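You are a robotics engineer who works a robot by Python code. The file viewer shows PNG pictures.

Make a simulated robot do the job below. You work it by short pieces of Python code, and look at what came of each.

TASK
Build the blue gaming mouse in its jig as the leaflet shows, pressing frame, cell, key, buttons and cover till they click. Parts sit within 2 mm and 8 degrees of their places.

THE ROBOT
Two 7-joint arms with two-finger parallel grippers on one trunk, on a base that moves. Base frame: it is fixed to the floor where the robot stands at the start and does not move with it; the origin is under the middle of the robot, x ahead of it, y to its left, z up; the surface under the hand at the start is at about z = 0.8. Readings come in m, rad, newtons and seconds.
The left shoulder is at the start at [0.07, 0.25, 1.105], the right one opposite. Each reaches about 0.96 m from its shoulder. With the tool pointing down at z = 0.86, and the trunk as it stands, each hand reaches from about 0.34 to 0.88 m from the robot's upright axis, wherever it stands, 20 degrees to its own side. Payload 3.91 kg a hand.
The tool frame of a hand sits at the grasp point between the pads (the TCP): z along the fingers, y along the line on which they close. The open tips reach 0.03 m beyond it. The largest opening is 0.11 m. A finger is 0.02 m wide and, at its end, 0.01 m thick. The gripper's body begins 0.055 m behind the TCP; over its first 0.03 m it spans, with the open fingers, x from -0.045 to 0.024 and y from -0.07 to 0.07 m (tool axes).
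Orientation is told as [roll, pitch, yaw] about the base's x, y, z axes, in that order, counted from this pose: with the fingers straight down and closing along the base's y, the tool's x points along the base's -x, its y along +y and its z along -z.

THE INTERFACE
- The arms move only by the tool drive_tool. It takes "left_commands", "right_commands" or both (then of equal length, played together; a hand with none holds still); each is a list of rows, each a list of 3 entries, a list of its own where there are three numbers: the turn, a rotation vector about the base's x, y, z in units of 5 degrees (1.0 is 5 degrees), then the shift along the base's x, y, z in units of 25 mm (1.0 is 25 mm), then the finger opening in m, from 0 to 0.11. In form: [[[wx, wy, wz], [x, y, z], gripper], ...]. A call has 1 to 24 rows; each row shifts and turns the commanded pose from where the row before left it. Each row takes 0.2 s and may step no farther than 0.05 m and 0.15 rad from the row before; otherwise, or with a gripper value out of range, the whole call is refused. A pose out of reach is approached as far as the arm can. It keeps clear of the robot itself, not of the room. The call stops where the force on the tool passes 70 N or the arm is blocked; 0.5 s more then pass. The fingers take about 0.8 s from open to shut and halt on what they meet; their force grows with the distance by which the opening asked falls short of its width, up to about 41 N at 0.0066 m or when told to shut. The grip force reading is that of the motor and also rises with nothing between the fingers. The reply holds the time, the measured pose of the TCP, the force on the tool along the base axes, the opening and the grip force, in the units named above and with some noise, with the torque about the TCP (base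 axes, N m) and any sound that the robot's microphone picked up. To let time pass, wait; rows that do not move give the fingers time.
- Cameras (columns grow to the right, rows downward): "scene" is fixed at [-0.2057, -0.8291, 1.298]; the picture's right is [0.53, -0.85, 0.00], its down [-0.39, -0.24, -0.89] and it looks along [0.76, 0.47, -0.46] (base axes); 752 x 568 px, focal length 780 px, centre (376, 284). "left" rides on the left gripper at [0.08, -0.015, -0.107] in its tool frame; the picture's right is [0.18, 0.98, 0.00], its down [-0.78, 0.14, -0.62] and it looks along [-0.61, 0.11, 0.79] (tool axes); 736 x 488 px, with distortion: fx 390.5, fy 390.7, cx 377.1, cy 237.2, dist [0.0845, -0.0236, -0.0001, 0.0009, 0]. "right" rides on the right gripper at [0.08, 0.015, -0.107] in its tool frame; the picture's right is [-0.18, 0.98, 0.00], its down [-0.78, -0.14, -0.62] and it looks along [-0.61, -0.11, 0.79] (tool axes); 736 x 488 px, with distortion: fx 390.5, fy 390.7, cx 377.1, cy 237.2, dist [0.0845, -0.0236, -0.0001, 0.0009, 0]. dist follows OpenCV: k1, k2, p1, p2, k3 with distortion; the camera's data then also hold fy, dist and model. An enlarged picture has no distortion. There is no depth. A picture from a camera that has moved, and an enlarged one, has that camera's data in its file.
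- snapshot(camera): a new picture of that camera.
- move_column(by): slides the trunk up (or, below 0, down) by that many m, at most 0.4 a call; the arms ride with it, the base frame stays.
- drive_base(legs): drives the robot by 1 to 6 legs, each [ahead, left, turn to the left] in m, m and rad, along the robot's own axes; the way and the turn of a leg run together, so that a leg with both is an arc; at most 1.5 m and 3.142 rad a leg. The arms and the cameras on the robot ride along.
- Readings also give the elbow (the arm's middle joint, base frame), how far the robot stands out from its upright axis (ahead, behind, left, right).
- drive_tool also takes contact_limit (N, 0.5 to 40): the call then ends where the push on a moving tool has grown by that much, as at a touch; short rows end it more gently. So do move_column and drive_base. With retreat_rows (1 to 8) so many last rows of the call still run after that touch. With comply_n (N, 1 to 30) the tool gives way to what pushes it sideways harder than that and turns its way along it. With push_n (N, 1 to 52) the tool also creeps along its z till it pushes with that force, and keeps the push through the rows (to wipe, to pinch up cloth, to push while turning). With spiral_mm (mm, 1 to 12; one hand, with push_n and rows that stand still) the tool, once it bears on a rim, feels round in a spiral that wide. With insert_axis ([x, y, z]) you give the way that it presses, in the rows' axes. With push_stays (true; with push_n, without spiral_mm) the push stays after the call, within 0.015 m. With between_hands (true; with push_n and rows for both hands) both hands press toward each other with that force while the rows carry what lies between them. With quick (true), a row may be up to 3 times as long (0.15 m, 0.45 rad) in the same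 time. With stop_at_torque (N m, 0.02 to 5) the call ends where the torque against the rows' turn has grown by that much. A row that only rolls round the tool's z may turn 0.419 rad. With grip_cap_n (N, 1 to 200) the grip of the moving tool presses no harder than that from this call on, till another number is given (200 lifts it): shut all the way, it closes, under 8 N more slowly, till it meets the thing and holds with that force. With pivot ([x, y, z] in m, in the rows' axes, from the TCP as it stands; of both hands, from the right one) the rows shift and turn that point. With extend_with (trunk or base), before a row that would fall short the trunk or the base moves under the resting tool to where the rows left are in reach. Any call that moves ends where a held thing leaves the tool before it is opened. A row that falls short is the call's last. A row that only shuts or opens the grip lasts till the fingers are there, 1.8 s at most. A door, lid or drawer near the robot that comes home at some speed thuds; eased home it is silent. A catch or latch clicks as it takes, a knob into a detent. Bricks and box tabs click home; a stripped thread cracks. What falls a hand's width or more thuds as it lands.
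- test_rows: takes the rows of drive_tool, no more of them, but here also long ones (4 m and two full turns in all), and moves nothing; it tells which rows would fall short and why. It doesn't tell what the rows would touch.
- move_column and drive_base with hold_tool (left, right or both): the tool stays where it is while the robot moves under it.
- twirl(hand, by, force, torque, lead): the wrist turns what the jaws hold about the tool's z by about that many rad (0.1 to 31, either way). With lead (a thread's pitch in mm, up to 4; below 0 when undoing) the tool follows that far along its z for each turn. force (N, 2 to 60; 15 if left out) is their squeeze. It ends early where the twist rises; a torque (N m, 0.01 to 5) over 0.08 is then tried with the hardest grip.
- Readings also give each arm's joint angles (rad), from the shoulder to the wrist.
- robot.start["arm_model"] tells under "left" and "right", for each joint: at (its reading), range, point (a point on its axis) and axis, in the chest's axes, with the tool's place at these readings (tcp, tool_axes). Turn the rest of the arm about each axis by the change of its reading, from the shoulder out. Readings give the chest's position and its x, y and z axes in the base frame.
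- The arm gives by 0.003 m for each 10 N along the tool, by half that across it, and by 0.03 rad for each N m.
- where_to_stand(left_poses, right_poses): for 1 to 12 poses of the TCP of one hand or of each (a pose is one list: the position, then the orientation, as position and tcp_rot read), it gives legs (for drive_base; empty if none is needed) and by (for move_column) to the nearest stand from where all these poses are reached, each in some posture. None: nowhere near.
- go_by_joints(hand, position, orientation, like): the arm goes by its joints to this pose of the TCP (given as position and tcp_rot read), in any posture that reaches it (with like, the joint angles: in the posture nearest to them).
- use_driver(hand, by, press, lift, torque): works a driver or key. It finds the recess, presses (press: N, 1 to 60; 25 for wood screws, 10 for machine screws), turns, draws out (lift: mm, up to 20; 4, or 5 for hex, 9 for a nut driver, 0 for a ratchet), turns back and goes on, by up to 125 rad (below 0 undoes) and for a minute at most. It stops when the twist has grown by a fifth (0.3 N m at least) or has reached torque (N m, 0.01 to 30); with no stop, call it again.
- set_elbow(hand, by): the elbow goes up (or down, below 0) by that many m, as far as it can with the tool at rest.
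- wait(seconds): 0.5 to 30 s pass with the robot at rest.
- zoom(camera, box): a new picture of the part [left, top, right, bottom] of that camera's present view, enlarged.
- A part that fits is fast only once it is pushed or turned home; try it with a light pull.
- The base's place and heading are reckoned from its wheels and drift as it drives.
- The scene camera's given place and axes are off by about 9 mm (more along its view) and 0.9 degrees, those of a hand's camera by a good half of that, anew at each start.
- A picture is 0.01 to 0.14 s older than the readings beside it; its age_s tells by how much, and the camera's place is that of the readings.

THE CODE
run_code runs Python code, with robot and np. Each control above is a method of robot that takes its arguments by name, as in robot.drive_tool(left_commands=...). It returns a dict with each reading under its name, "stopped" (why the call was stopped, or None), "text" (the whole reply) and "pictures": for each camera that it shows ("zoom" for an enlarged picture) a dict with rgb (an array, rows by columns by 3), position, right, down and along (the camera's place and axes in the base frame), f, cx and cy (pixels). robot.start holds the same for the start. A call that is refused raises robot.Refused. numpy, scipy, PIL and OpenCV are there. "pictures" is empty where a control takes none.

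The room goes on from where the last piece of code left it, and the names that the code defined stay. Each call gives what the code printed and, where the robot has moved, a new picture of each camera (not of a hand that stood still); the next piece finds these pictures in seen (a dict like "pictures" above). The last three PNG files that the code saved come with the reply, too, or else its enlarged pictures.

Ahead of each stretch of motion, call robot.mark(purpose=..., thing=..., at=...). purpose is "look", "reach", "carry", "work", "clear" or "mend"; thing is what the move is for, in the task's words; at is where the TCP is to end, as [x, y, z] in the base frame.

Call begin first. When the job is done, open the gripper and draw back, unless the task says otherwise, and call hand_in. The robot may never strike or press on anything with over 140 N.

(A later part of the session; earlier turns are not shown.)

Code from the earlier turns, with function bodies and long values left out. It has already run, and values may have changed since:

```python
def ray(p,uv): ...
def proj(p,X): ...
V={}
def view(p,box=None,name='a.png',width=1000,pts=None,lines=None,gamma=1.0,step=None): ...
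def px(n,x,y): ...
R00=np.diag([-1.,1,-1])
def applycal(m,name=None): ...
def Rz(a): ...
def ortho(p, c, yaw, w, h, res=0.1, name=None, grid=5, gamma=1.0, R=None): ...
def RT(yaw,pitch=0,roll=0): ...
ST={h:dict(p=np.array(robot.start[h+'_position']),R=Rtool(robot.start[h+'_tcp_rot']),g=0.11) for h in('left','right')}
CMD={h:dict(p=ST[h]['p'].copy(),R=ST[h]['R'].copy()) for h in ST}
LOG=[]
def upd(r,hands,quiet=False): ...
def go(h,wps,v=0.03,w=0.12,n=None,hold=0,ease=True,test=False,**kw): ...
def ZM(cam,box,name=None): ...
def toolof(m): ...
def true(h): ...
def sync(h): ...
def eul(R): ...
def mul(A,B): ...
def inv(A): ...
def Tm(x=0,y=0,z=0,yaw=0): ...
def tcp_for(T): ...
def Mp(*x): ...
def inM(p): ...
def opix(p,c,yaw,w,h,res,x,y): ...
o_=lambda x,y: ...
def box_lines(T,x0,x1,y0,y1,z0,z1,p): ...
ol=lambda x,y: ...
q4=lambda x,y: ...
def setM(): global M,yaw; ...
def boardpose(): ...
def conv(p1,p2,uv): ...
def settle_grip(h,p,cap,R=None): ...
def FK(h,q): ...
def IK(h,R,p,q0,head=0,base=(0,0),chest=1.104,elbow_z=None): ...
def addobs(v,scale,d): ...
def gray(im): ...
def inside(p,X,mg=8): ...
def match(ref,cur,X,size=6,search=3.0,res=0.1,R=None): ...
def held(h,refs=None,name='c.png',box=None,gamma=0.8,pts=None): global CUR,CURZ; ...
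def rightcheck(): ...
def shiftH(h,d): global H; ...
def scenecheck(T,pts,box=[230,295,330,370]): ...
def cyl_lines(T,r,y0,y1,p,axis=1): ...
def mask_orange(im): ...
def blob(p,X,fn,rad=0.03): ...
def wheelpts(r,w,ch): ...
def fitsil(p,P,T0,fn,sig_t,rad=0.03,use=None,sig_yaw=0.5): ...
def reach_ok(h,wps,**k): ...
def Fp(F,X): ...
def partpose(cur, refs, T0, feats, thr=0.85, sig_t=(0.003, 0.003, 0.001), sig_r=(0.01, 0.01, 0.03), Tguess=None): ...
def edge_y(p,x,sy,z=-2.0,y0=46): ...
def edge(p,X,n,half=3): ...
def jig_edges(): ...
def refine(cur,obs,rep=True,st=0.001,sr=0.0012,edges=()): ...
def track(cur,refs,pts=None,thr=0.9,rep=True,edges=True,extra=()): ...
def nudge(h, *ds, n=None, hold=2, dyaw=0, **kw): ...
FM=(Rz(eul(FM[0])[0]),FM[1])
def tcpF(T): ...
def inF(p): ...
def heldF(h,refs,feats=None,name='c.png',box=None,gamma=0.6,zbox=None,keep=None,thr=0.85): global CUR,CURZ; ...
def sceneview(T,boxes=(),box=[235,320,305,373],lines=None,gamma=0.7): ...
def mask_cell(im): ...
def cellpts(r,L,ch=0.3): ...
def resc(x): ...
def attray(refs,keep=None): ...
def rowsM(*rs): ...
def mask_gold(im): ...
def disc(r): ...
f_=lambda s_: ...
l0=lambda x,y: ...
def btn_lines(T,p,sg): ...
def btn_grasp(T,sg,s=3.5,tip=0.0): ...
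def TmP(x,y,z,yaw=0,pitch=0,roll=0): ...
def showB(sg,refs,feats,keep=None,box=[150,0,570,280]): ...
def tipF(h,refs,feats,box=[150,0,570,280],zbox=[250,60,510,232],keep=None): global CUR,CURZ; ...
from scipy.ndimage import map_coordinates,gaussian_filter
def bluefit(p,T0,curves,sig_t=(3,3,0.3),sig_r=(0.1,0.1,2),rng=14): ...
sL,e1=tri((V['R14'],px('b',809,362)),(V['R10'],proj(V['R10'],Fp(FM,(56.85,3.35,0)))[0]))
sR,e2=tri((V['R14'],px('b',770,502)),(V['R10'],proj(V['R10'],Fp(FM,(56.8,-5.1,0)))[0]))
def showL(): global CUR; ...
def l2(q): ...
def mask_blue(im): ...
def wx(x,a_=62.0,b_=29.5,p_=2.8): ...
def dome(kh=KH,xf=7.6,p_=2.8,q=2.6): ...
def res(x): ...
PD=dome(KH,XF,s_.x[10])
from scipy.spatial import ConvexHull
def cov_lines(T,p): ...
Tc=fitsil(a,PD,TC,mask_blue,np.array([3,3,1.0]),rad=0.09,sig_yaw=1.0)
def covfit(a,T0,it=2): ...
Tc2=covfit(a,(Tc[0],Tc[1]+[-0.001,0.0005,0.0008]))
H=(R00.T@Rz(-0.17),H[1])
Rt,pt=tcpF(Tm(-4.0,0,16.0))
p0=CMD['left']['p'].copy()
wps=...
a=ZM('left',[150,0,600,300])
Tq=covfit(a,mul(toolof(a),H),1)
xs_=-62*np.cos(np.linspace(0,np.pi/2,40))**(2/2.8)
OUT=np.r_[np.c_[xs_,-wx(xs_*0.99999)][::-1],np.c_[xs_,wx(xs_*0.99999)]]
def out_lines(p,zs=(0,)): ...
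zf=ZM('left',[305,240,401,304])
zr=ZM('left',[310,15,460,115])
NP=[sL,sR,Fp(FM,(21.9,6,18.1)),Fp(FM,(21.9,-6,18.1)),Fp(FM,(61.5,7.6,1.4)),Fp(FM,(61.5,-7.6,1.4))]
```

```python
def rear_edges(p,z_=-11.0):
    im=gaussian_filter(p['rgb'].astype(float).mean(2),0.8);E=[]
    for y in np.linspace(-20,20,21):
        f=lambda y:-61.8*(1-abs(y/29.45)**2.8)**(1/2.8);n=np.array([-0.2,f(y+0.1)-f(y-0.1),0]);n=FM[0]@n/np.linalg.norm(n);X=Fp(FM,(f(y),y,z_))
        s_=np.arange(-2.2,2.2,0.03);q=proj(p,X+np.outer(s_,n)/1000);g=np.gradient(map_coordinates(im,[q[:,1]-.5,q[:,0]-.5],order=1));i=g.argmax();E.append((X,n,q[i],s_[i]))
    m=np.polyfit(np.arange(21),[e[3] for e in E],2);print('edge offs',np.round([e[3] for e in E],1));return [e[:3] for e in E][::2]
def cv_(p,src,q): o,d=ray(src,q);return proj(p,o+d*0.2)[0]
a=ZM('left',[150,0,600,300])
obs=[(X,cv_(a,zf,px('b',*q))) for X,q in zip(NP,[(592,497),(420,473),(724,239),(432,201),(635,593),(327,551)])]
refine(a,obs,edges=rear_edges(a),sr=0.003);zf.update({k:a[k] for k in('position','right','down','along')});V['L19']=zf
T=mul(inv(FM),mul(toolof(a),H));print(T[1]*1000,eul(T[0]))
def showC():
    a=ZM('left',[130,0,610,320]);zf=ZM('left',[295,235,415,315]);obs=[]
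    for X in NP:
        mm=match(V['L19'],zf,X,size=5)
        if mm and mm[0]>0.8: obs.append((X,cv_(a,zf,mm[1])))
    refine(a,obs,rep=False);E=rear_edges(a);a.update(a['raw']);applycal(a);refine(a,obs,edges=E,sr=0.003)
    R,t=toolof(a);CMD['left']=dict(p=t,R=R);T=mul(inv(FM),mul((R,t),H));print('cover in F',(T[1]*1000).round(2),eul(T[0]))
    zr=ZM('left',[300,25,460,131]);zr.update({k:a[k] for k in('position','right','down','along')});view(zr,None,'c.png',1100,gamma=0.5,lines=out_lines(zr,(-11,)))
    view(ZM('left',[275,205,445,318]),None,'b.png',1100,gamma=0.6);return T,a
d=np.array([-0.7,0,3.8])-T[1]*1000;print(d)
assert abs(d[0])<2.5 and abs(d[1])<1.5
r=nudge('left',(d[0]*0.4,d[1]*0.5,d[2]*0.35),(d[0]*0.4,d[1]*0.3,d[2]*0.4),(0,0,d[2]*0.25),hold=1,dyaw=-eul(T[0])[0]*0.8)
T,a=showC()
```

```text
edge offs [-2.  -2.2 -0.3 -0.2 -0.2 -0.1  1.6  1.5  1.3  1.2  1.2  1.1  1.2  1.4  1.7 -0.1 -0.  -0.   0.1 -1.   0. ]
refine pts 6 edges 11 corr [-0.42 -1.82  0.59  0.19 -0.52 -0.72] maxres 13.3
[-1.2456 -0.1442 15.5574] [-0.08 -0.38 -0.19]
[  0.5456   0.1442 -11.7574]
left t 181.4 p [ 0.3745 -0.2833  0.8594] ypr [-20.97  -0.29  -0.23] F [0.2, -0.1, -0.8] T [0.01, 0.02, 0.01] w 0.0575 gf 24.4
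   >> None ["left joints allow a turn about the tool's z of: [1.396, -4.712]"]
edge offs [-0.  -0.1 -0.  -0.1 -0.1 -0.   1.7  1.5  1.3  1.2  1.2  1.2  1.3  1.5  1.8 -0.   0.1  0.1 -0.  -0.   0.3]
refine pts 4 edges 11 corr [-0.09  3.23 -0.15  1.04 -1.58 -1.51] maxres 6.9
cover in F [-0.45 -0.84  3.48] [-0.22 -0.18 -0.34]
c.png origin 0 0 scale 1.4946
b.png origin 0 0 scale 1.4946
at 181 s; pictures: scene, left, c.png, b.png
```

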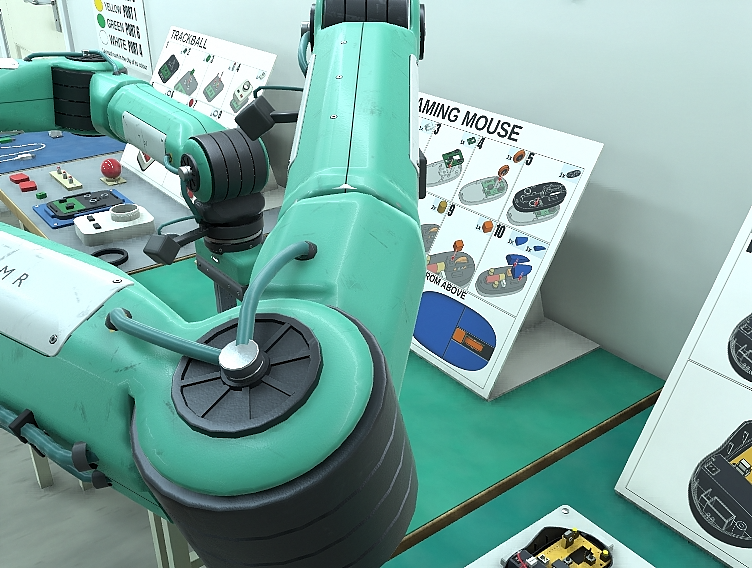

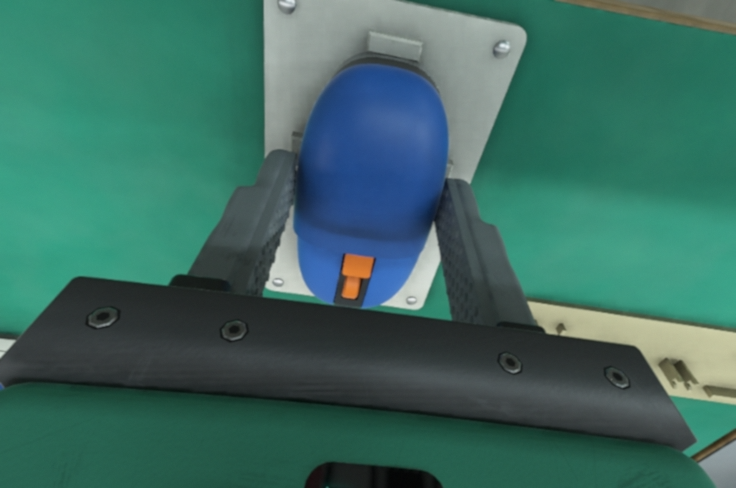

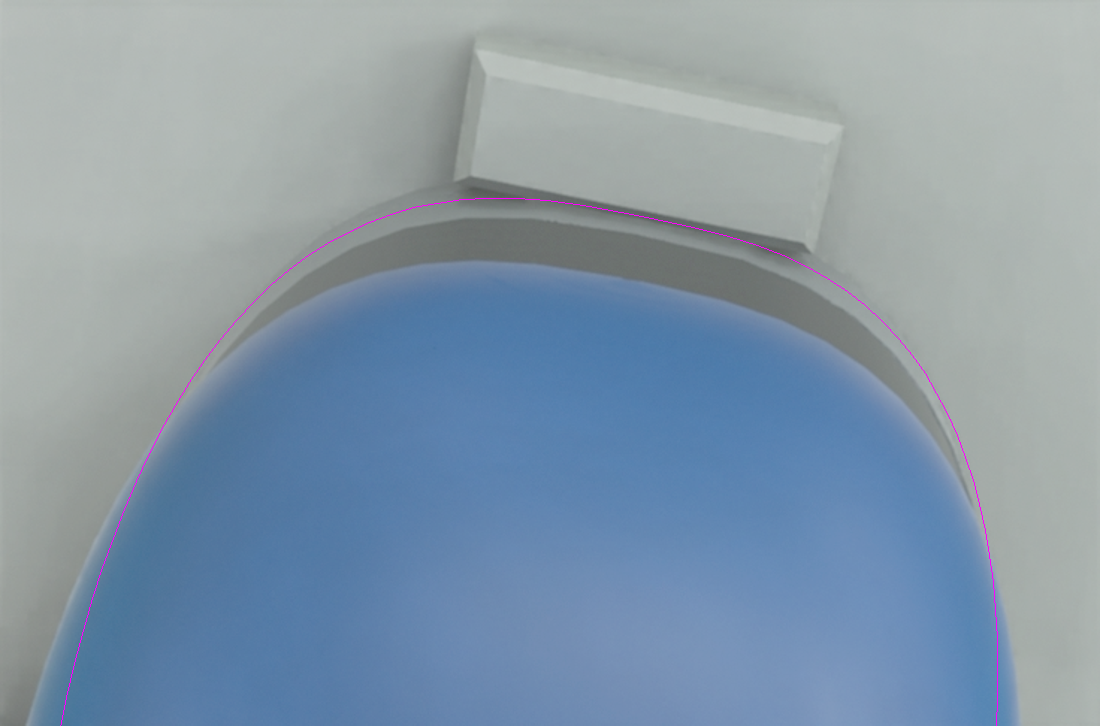

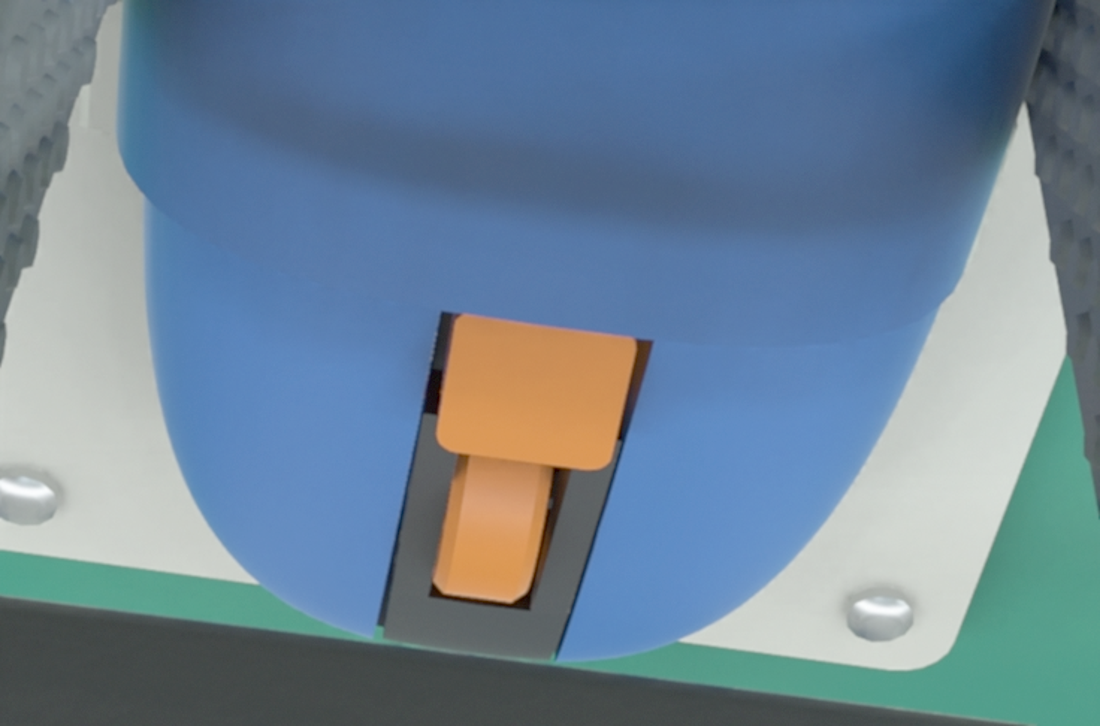

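```python
def rear_edges(p,z_=-11.0):
    im=gaussian_filter(p['rgb'].astype(float).mean(2),0.8);E=[]
    for y in [-16,-14.5,-13,-11.5,-10.5,10.5,11.5,13,14.5,16]:
        f=lambda y:-61.8*(1-abs(y/29.45)**2.8)**(1/2.8);n=np.array([-0.2,f(y+0.1)-f(y-0.1),0]);n=FM[0]@n/np.linalg.norm(n);X=Fp(FM,(f(y),y,z_))
        s_=np.arange(-1.6,2.2,0.03);q=proj(p,X+np.outer(s_,n)/1000);g=np.gradient(map_coordinates(im,[q[:,1]-.5,q[:,0]-.5],order=1));i=g.argmax();E.append((X,n,q[i],s_[i]))
    print('edge offs',np.round([e[3] for e in E],1));return [e[:3] for e in E]
zf=V['L19'];zf.update(zf['raw']);applycal(zf)
refine(zf,[(X,np.array(q)/1.4946) for X,q in zip(NP,[(592,497),(420,473),(724,239),(432,201),(635,593),(327,551)])])
T,a=showC()
```

```text
refine pts 6 edges 0 corr [-0.19 -0.65  0.14 -0.44 -0.25  0.26] maxres 1.8
edge offs [0.  0.1 0.  0.1 0.1 0.1 0.2 0.3 0.2 0.1]
refine pts 4 edges 10 corr [-1.13  2.57  0.78 -0.05 -1.26 -0.76] maxres 0.7
cover in F [-1.44 -0.94  4.32] [-0.16 -0.23 -0.38]
c.png origin 0 0 scale 1.4946
b.png origin 0 0 scale 1.4946
at 181 s; pictures: c.png, b.png
```

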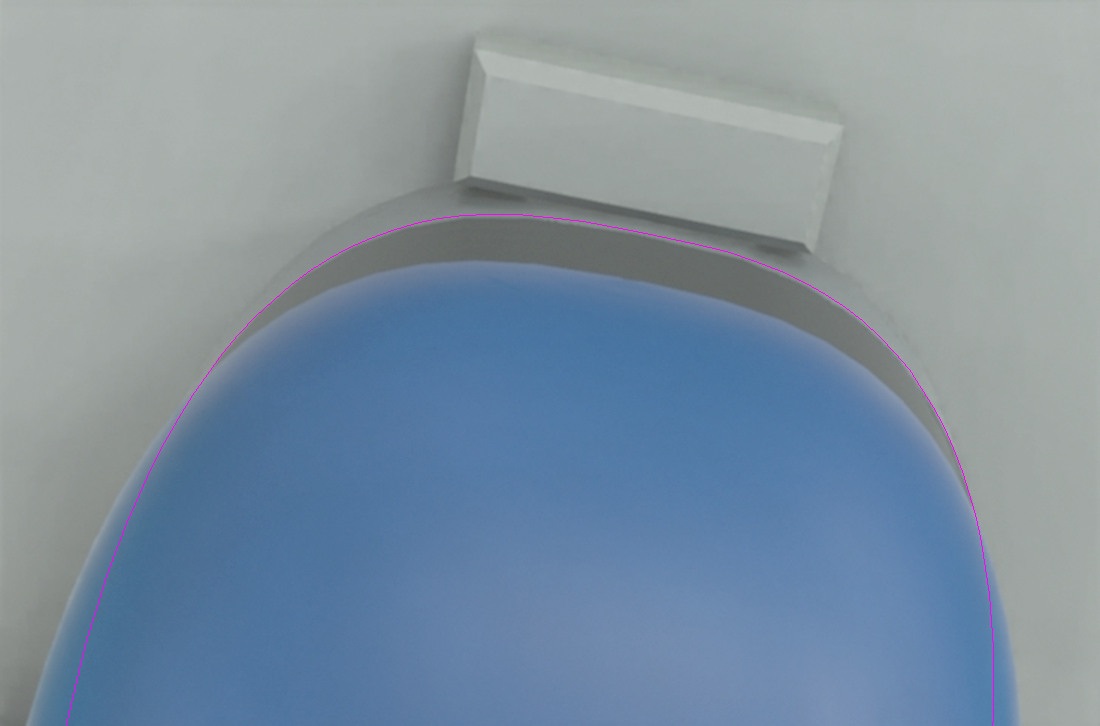

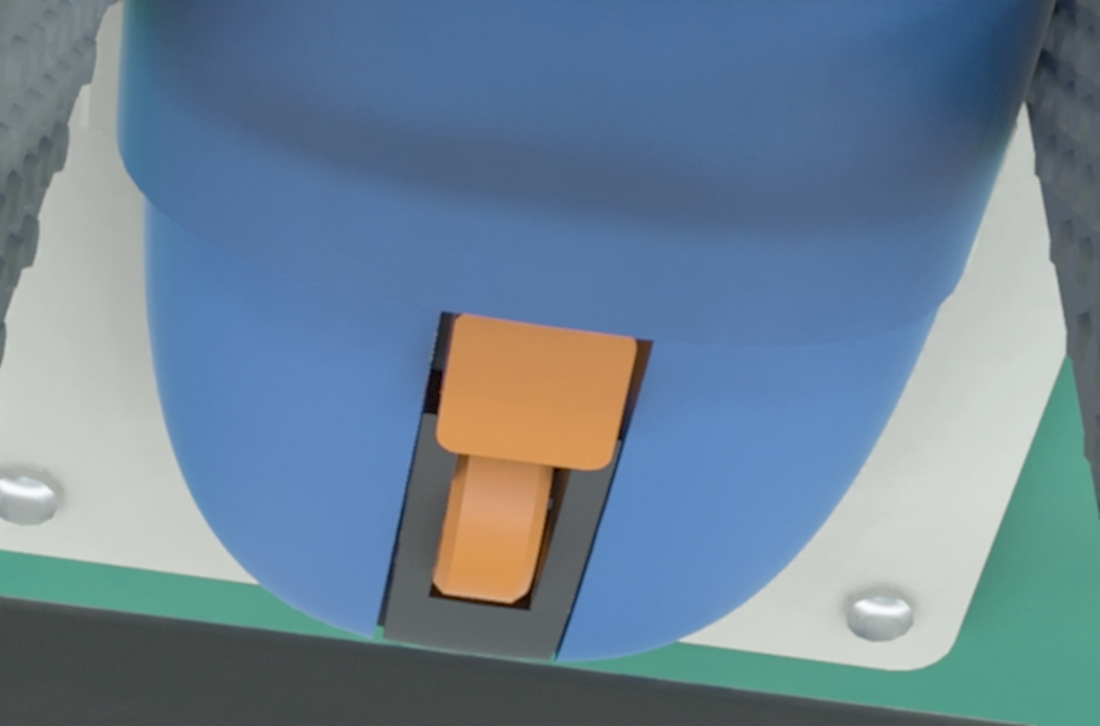

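```python
rows=[[(FM[0]@np.array([0.25,0.2,0.1])/5).tolist(),(FM[0]@np.array([1.2,0.65,-1.7])/25).tolist(),0.0],[[0,0,0],[0,0,0],0.0]]
r=robot.drive_tool(left_commands=rows);upd(r,['left'])
T,a=showC()
```

```text
left t 181.9 p [ 0.3743 -0.2847  0.8589] ypr [-20.91   0.17   0.06] F [0.0, -0.3, 0.0] T [0.01, 0.02, 0.01] w 0.0575 gf 24.4
   >> None ["left joints allow a turn about the tool's z of: [1.396, -4.712]"]
edge offs [-0.   0.1 -0.   0.  -0.   0.1  0.1  0.2  0.2  0.1]
refine pts 3 edges 10 corr [-2.46 -0.91  0.54  0.76 -1.44  1.22] maxres 0.6
cover in F [-0.88 -0.44  3.44] [-0.11  0.11  0.04]
c.png origin 0 0 scale 1.4946
b.png origin 0 0 scale 1.4946
at 182 s; pictures: scene, c.png, b.png
```

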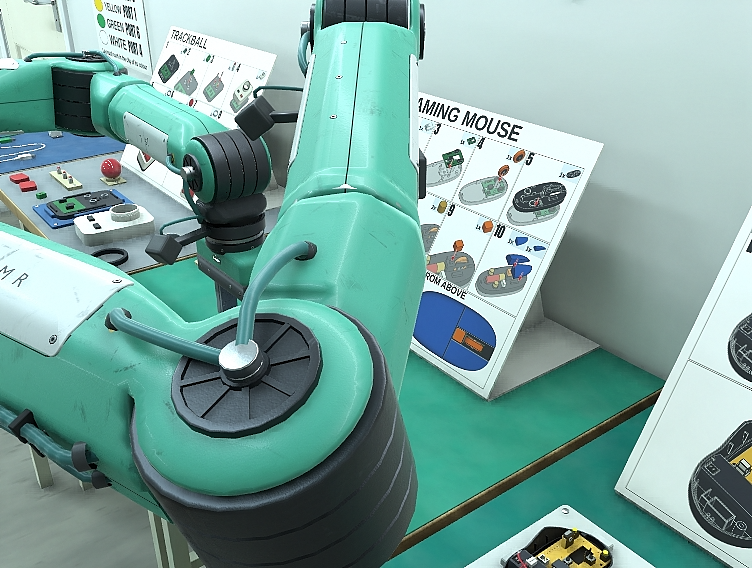

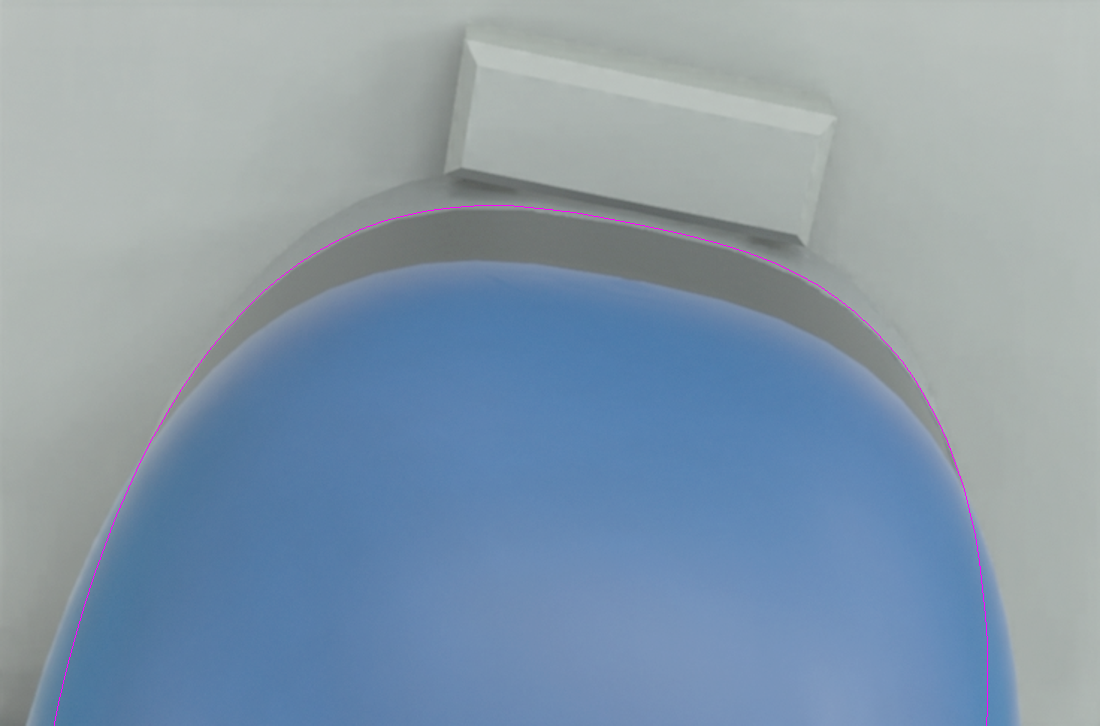

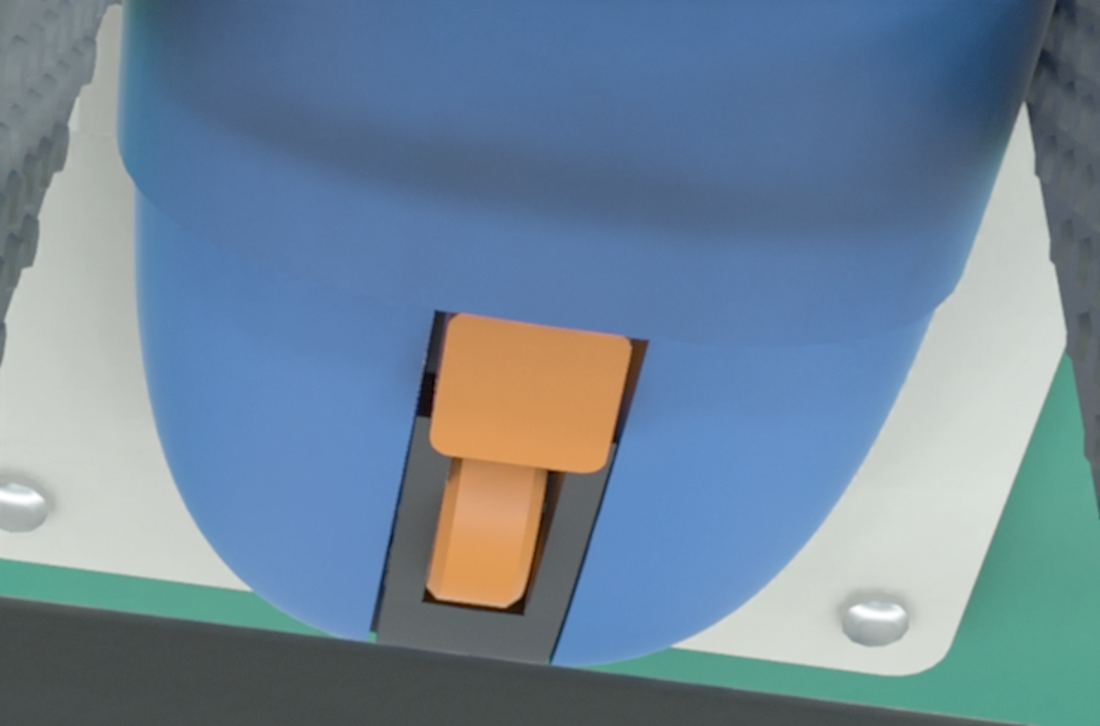

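```python
r=nudge('left',(0.65,0.4,-1.0),(0,0,-1.6),(0,0,-1.4),hold=2,contact_limit=5)
T,a=showC()
```

```text
left t 183.1 p [ 0.3767 -0.2834  0.8566] ypr [-21.03   0.23   0.06] F [0.0, -0.2, 2.4] T [0.0, 0.04, 0.0] w 0.0576 gf 24.6
   >> None ['left_mean force: [-0.31, 0.24, 2.32]', 'right_mean force: [-0.17, -0.06, -0.1]', "left joints allow a turn about the tool's z of: [1.396, -4.712]"]
edge offs [ 0.1  0.2  0.1  0.1  0.1 -0.1  0.1  0.1  0.1  0.1]
refine pts 4 edges 10 corr [-0.75  0.28 -1.22  1.18 -0.96  0.5 ] maxres 0.9
cover in F [ 0.65  0.32 -0.  ] [-0.15  0.24  0.02]
c.png origin 0 0 scale 1.4946
b.png origin 0 0 scale 1.4946
at 183 s; pictures: scene, c.png, b.png
```

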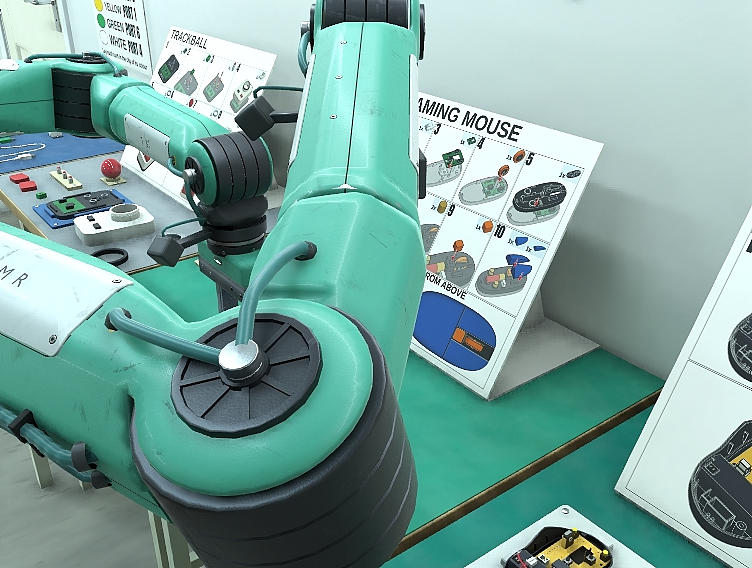

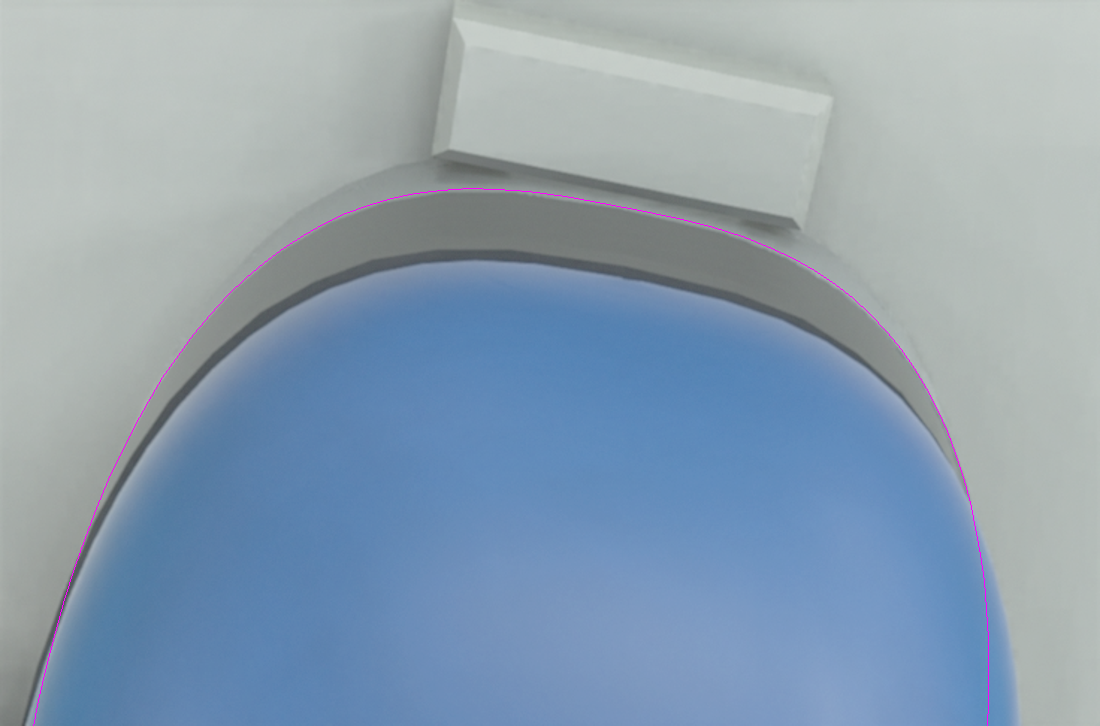

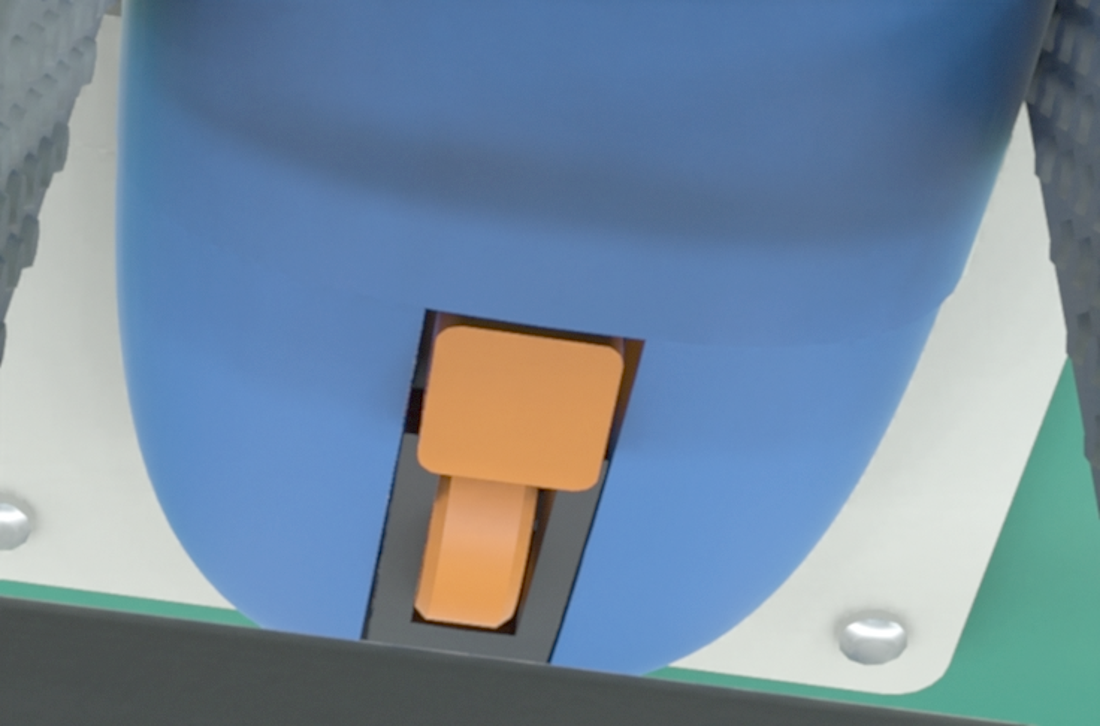

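```python
robot.mark(purpose='work',thing='cover',at=(CMD['left']['p']-[0,0,0.0005]).tolist())
r=nudge('left',(-0.45,-0.25,-0.8),(0,0,-2.2),(0,0,-2),(0,0,-1.5),(0,0,-1.5),hold=2,contact_limit=18)
T,a=showC()
```

```text
left t 184.7 p [ 0.3763 -0.2836  0.8549] ypr [-20.91  -0.4    0.  ] F [2.9, 1.7, 18.6] T [0.05, -0.17, 0.02] w 0.0576 gf 24.4
   >> None ['left_mean force: [2.51, 2.04, 19.41]', 'right_mean force: [-0.17, 0.3, -0.07]', "left joints allow a turn about the tool's z of: [1.396, -4.712]", 'heard: snap']
edge offs [0.5 0.6 0.6 0.7 0.6 0.5 0.6 0.6 0.5 0.4]
refine pts 4 edges 10 corr [-0.03  1.15 -0.9   1.67 -0.17 -0.7 ] maxres 0.6
cover in F [ 0.3   0.02 -0.98] [-0.1  -0.18  0.16]
c.png origin 0 0 scale 1.4946
b.png origin 0 0 scale 1.4946
at 185 s; pictures: scene, c.png, b.png
```

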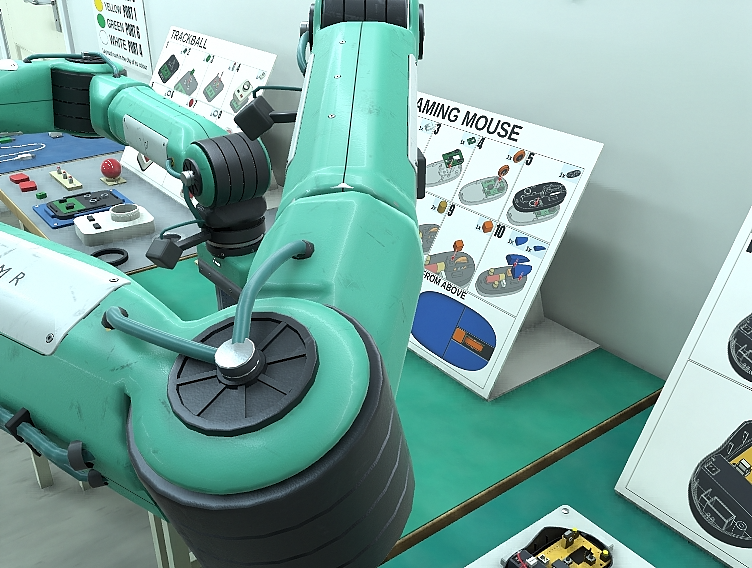

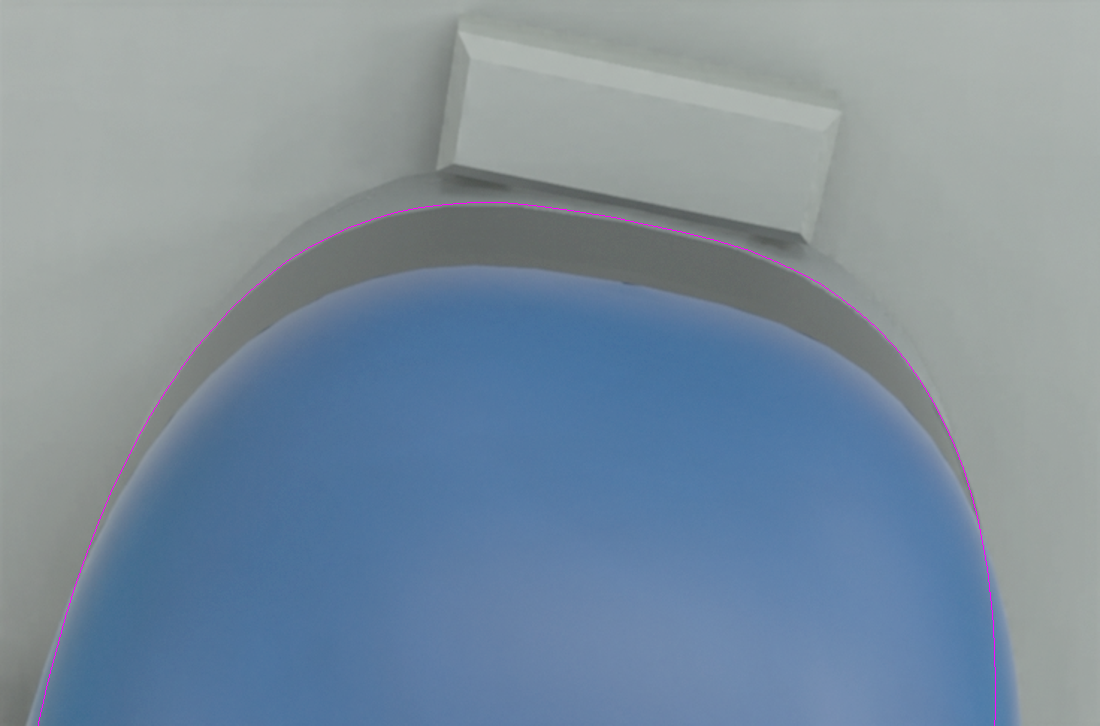

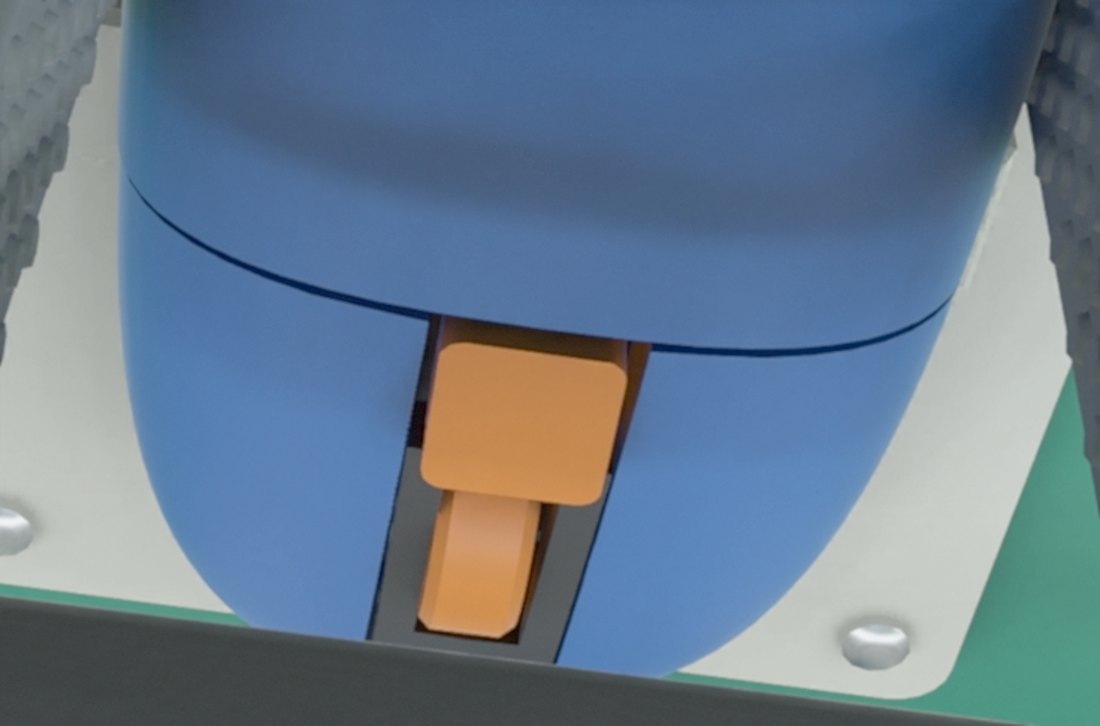

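```python
pe=CMD['left']['p']+FM[0]@[0.0,0.03,0.13]
robot.mark(purpose='clear',thing='cover',at=pe.tolist())
rows=rowsM(((0.3,0.2,3.5),0.0),((0,0,3.5),0.0),((0,0,0),0.07),((0,0,8),0.08),((0,0,18),0.09),((0,5,25),0.095),((0,8,28),0.095),((0,8,26),0.095),((0,6,17),0.095),((0,3,8),0.095))
tx=robot.test_rows(left_commands=rows)['text'];assert 'every row is in reach' in tx,tx
r=robot.drive_tool(left_commands=rows);ST['left']['g']=0.095;upd(r,['left']);sync('left')
a=ZM('left',[215,20,455,180]);view(a,None,'a.png',1400,gamma=0.65)
print(r['right_gripper_width'],r['right_position'])
```

```text
left t 187.4 p [ 0.3868 -0.255   0.9822] ypr [-20.86   0.23  -0.29] F [-0.2, -0.5, -0.3] T [0.01, 0.01, 0.01] w 0.0947 gf 0.1
   >> None ["left joints allow a turn about the tool's z of: [1.396, -4.538]"]
a.png origin 0 0 scale 1.9022
0.0709 [0.3035, -0.5047, 1.0197]
at 187 s; pictures: scene, left, a.png
```

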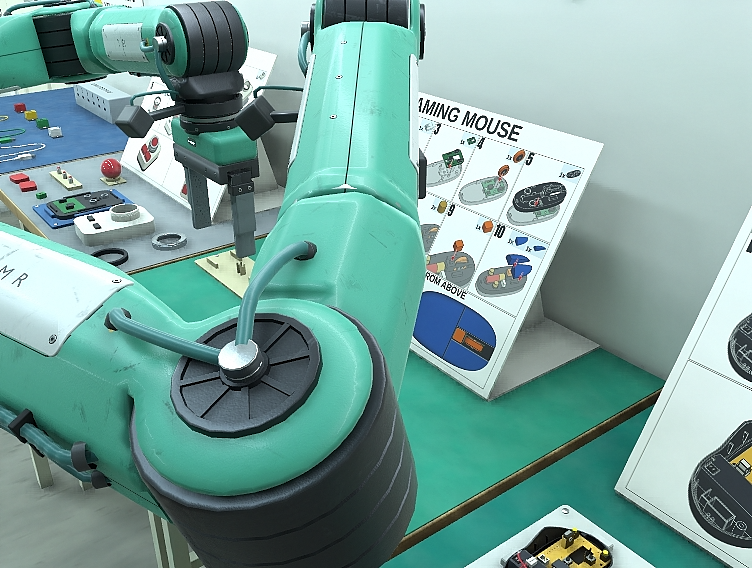

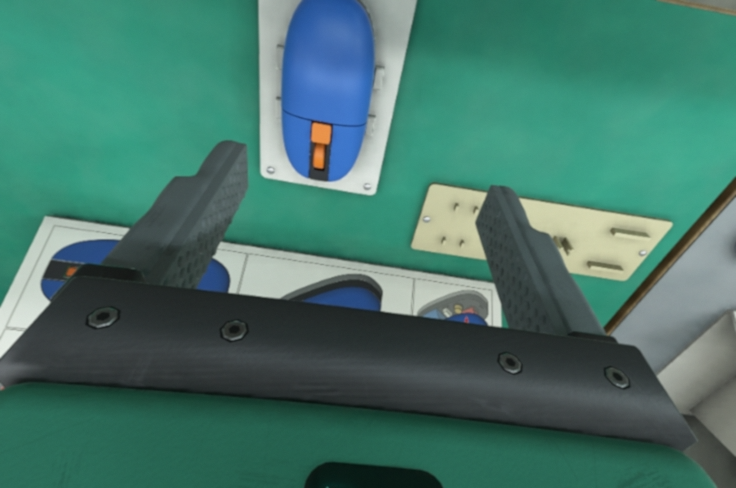

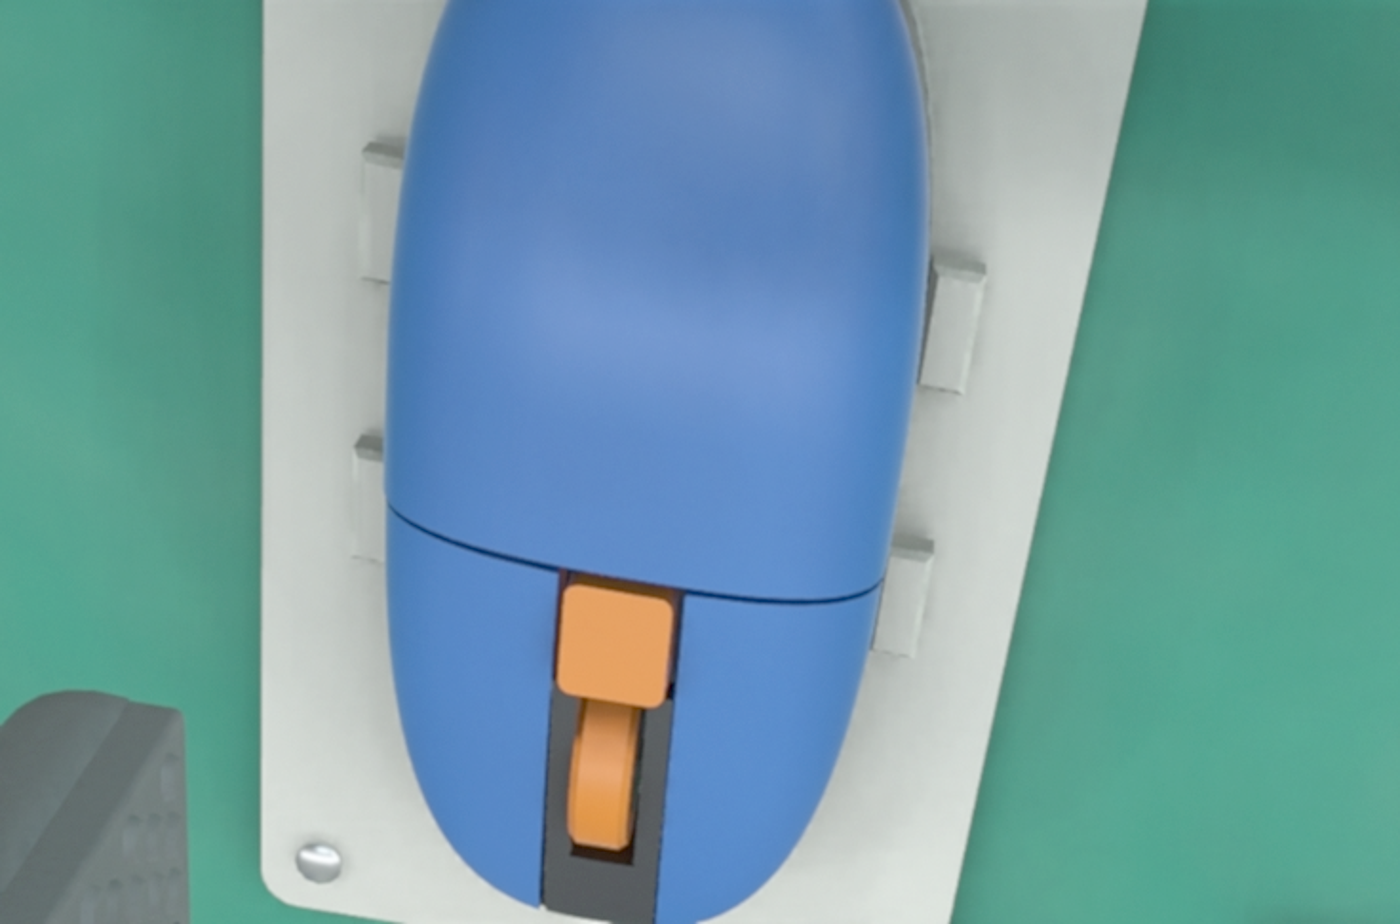

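```python
a=ZM('left',[180,0,490,205])
ortho(a,Fp(FM,(5,0,12)),-20.92,130,80,0.1,'a.png',grid=5,gamma=0.65)
view(a,[150,0,560,488],'b.png',1200,gamma=0.65,lines=cov_lines(FM,a)[1:2]+btn_lines(mul(FM,Tm(8.4,7.6,0)),a,1)[2:]+btn_lines(mul(FM,Tm(8.4,-7.6,0)),a,-1)[2:]+box_lines(FM,8.9,21.9,-6,6,18.1,18.1,a))
print([(L['clock'],l_) for L in LOG for l_ in L['text'].split('\n') if 'heard' in l_])
print('largest force read',max(np.linalg.norm(L[k]) for L in LOG for k in L if k.endswith('force') and 'grasp' not in k))
```

```text
b.png origin 150 0 scale 1.9672
[(65.1, 'heard: snap'), (90.5, 'heard: snap'), (125.9, 'heard: snap'), (147.6, 'heard: snap'), (170.1, 'heard: snap'), (184.7, 'heard: snap')]
largest force read 19.677647217083653
at 187 s; pictures: a.png, b.png
```

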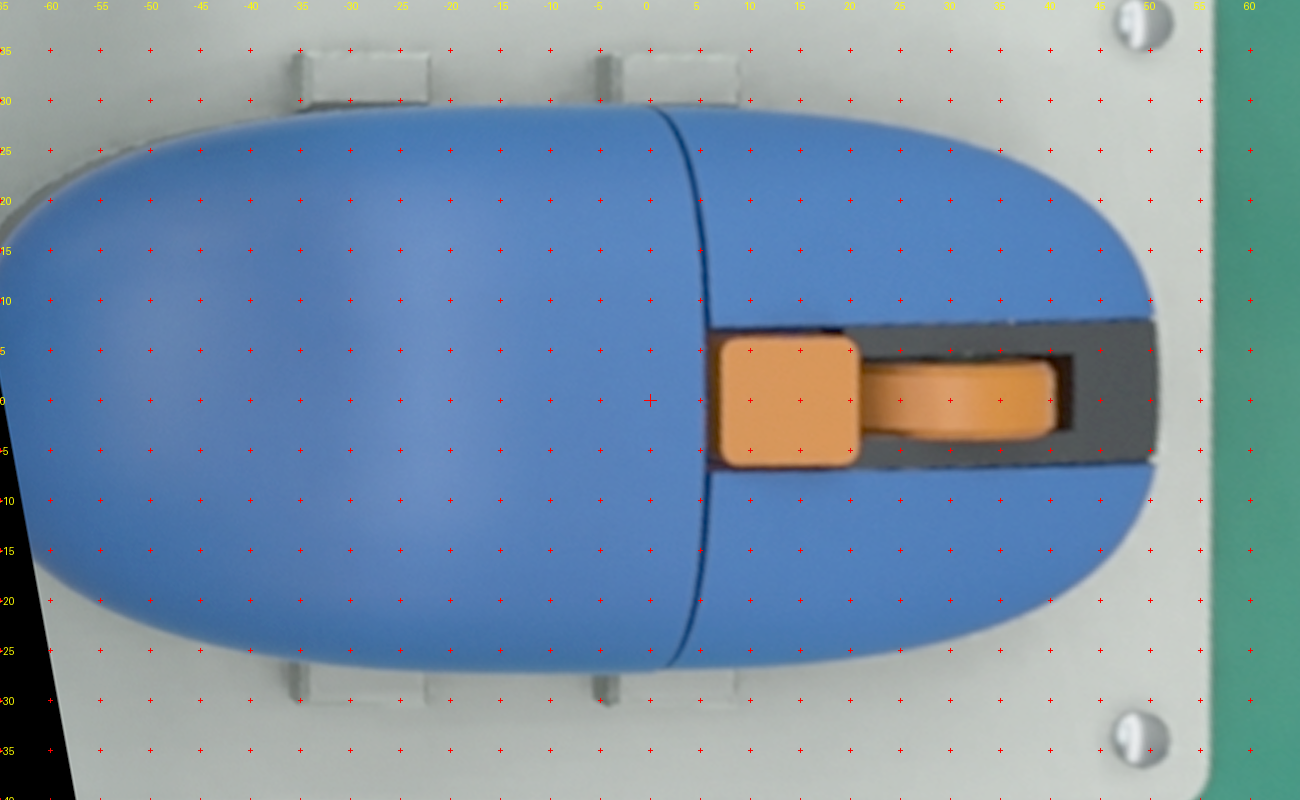

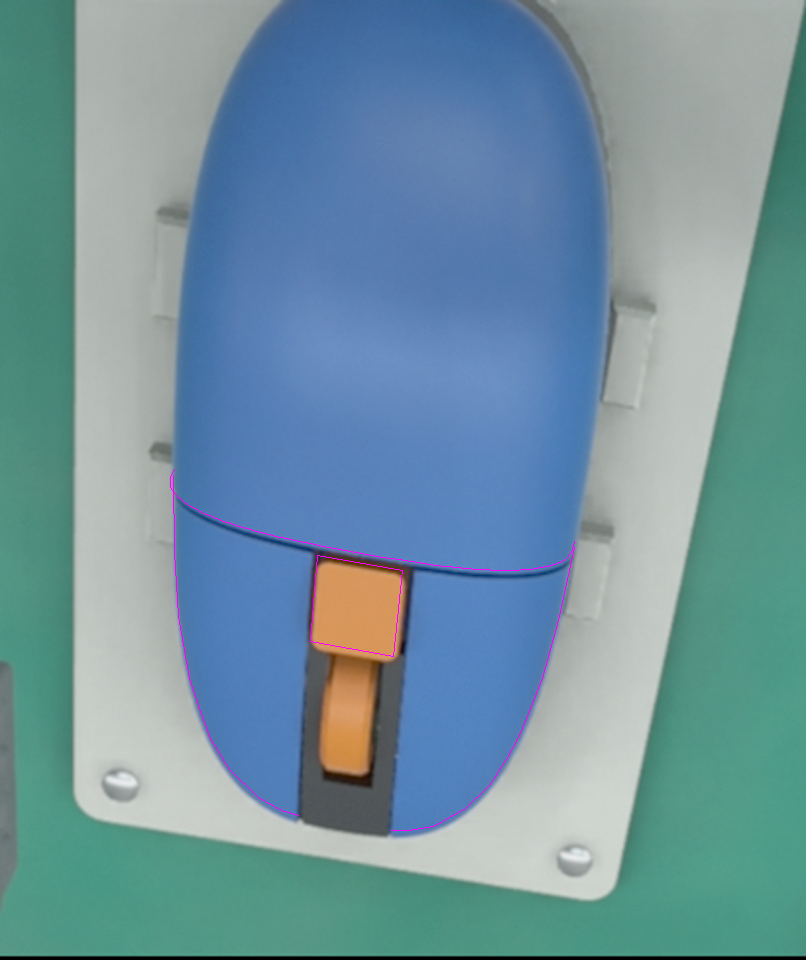

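Request:
hand_in()

```text
Handed in.
```

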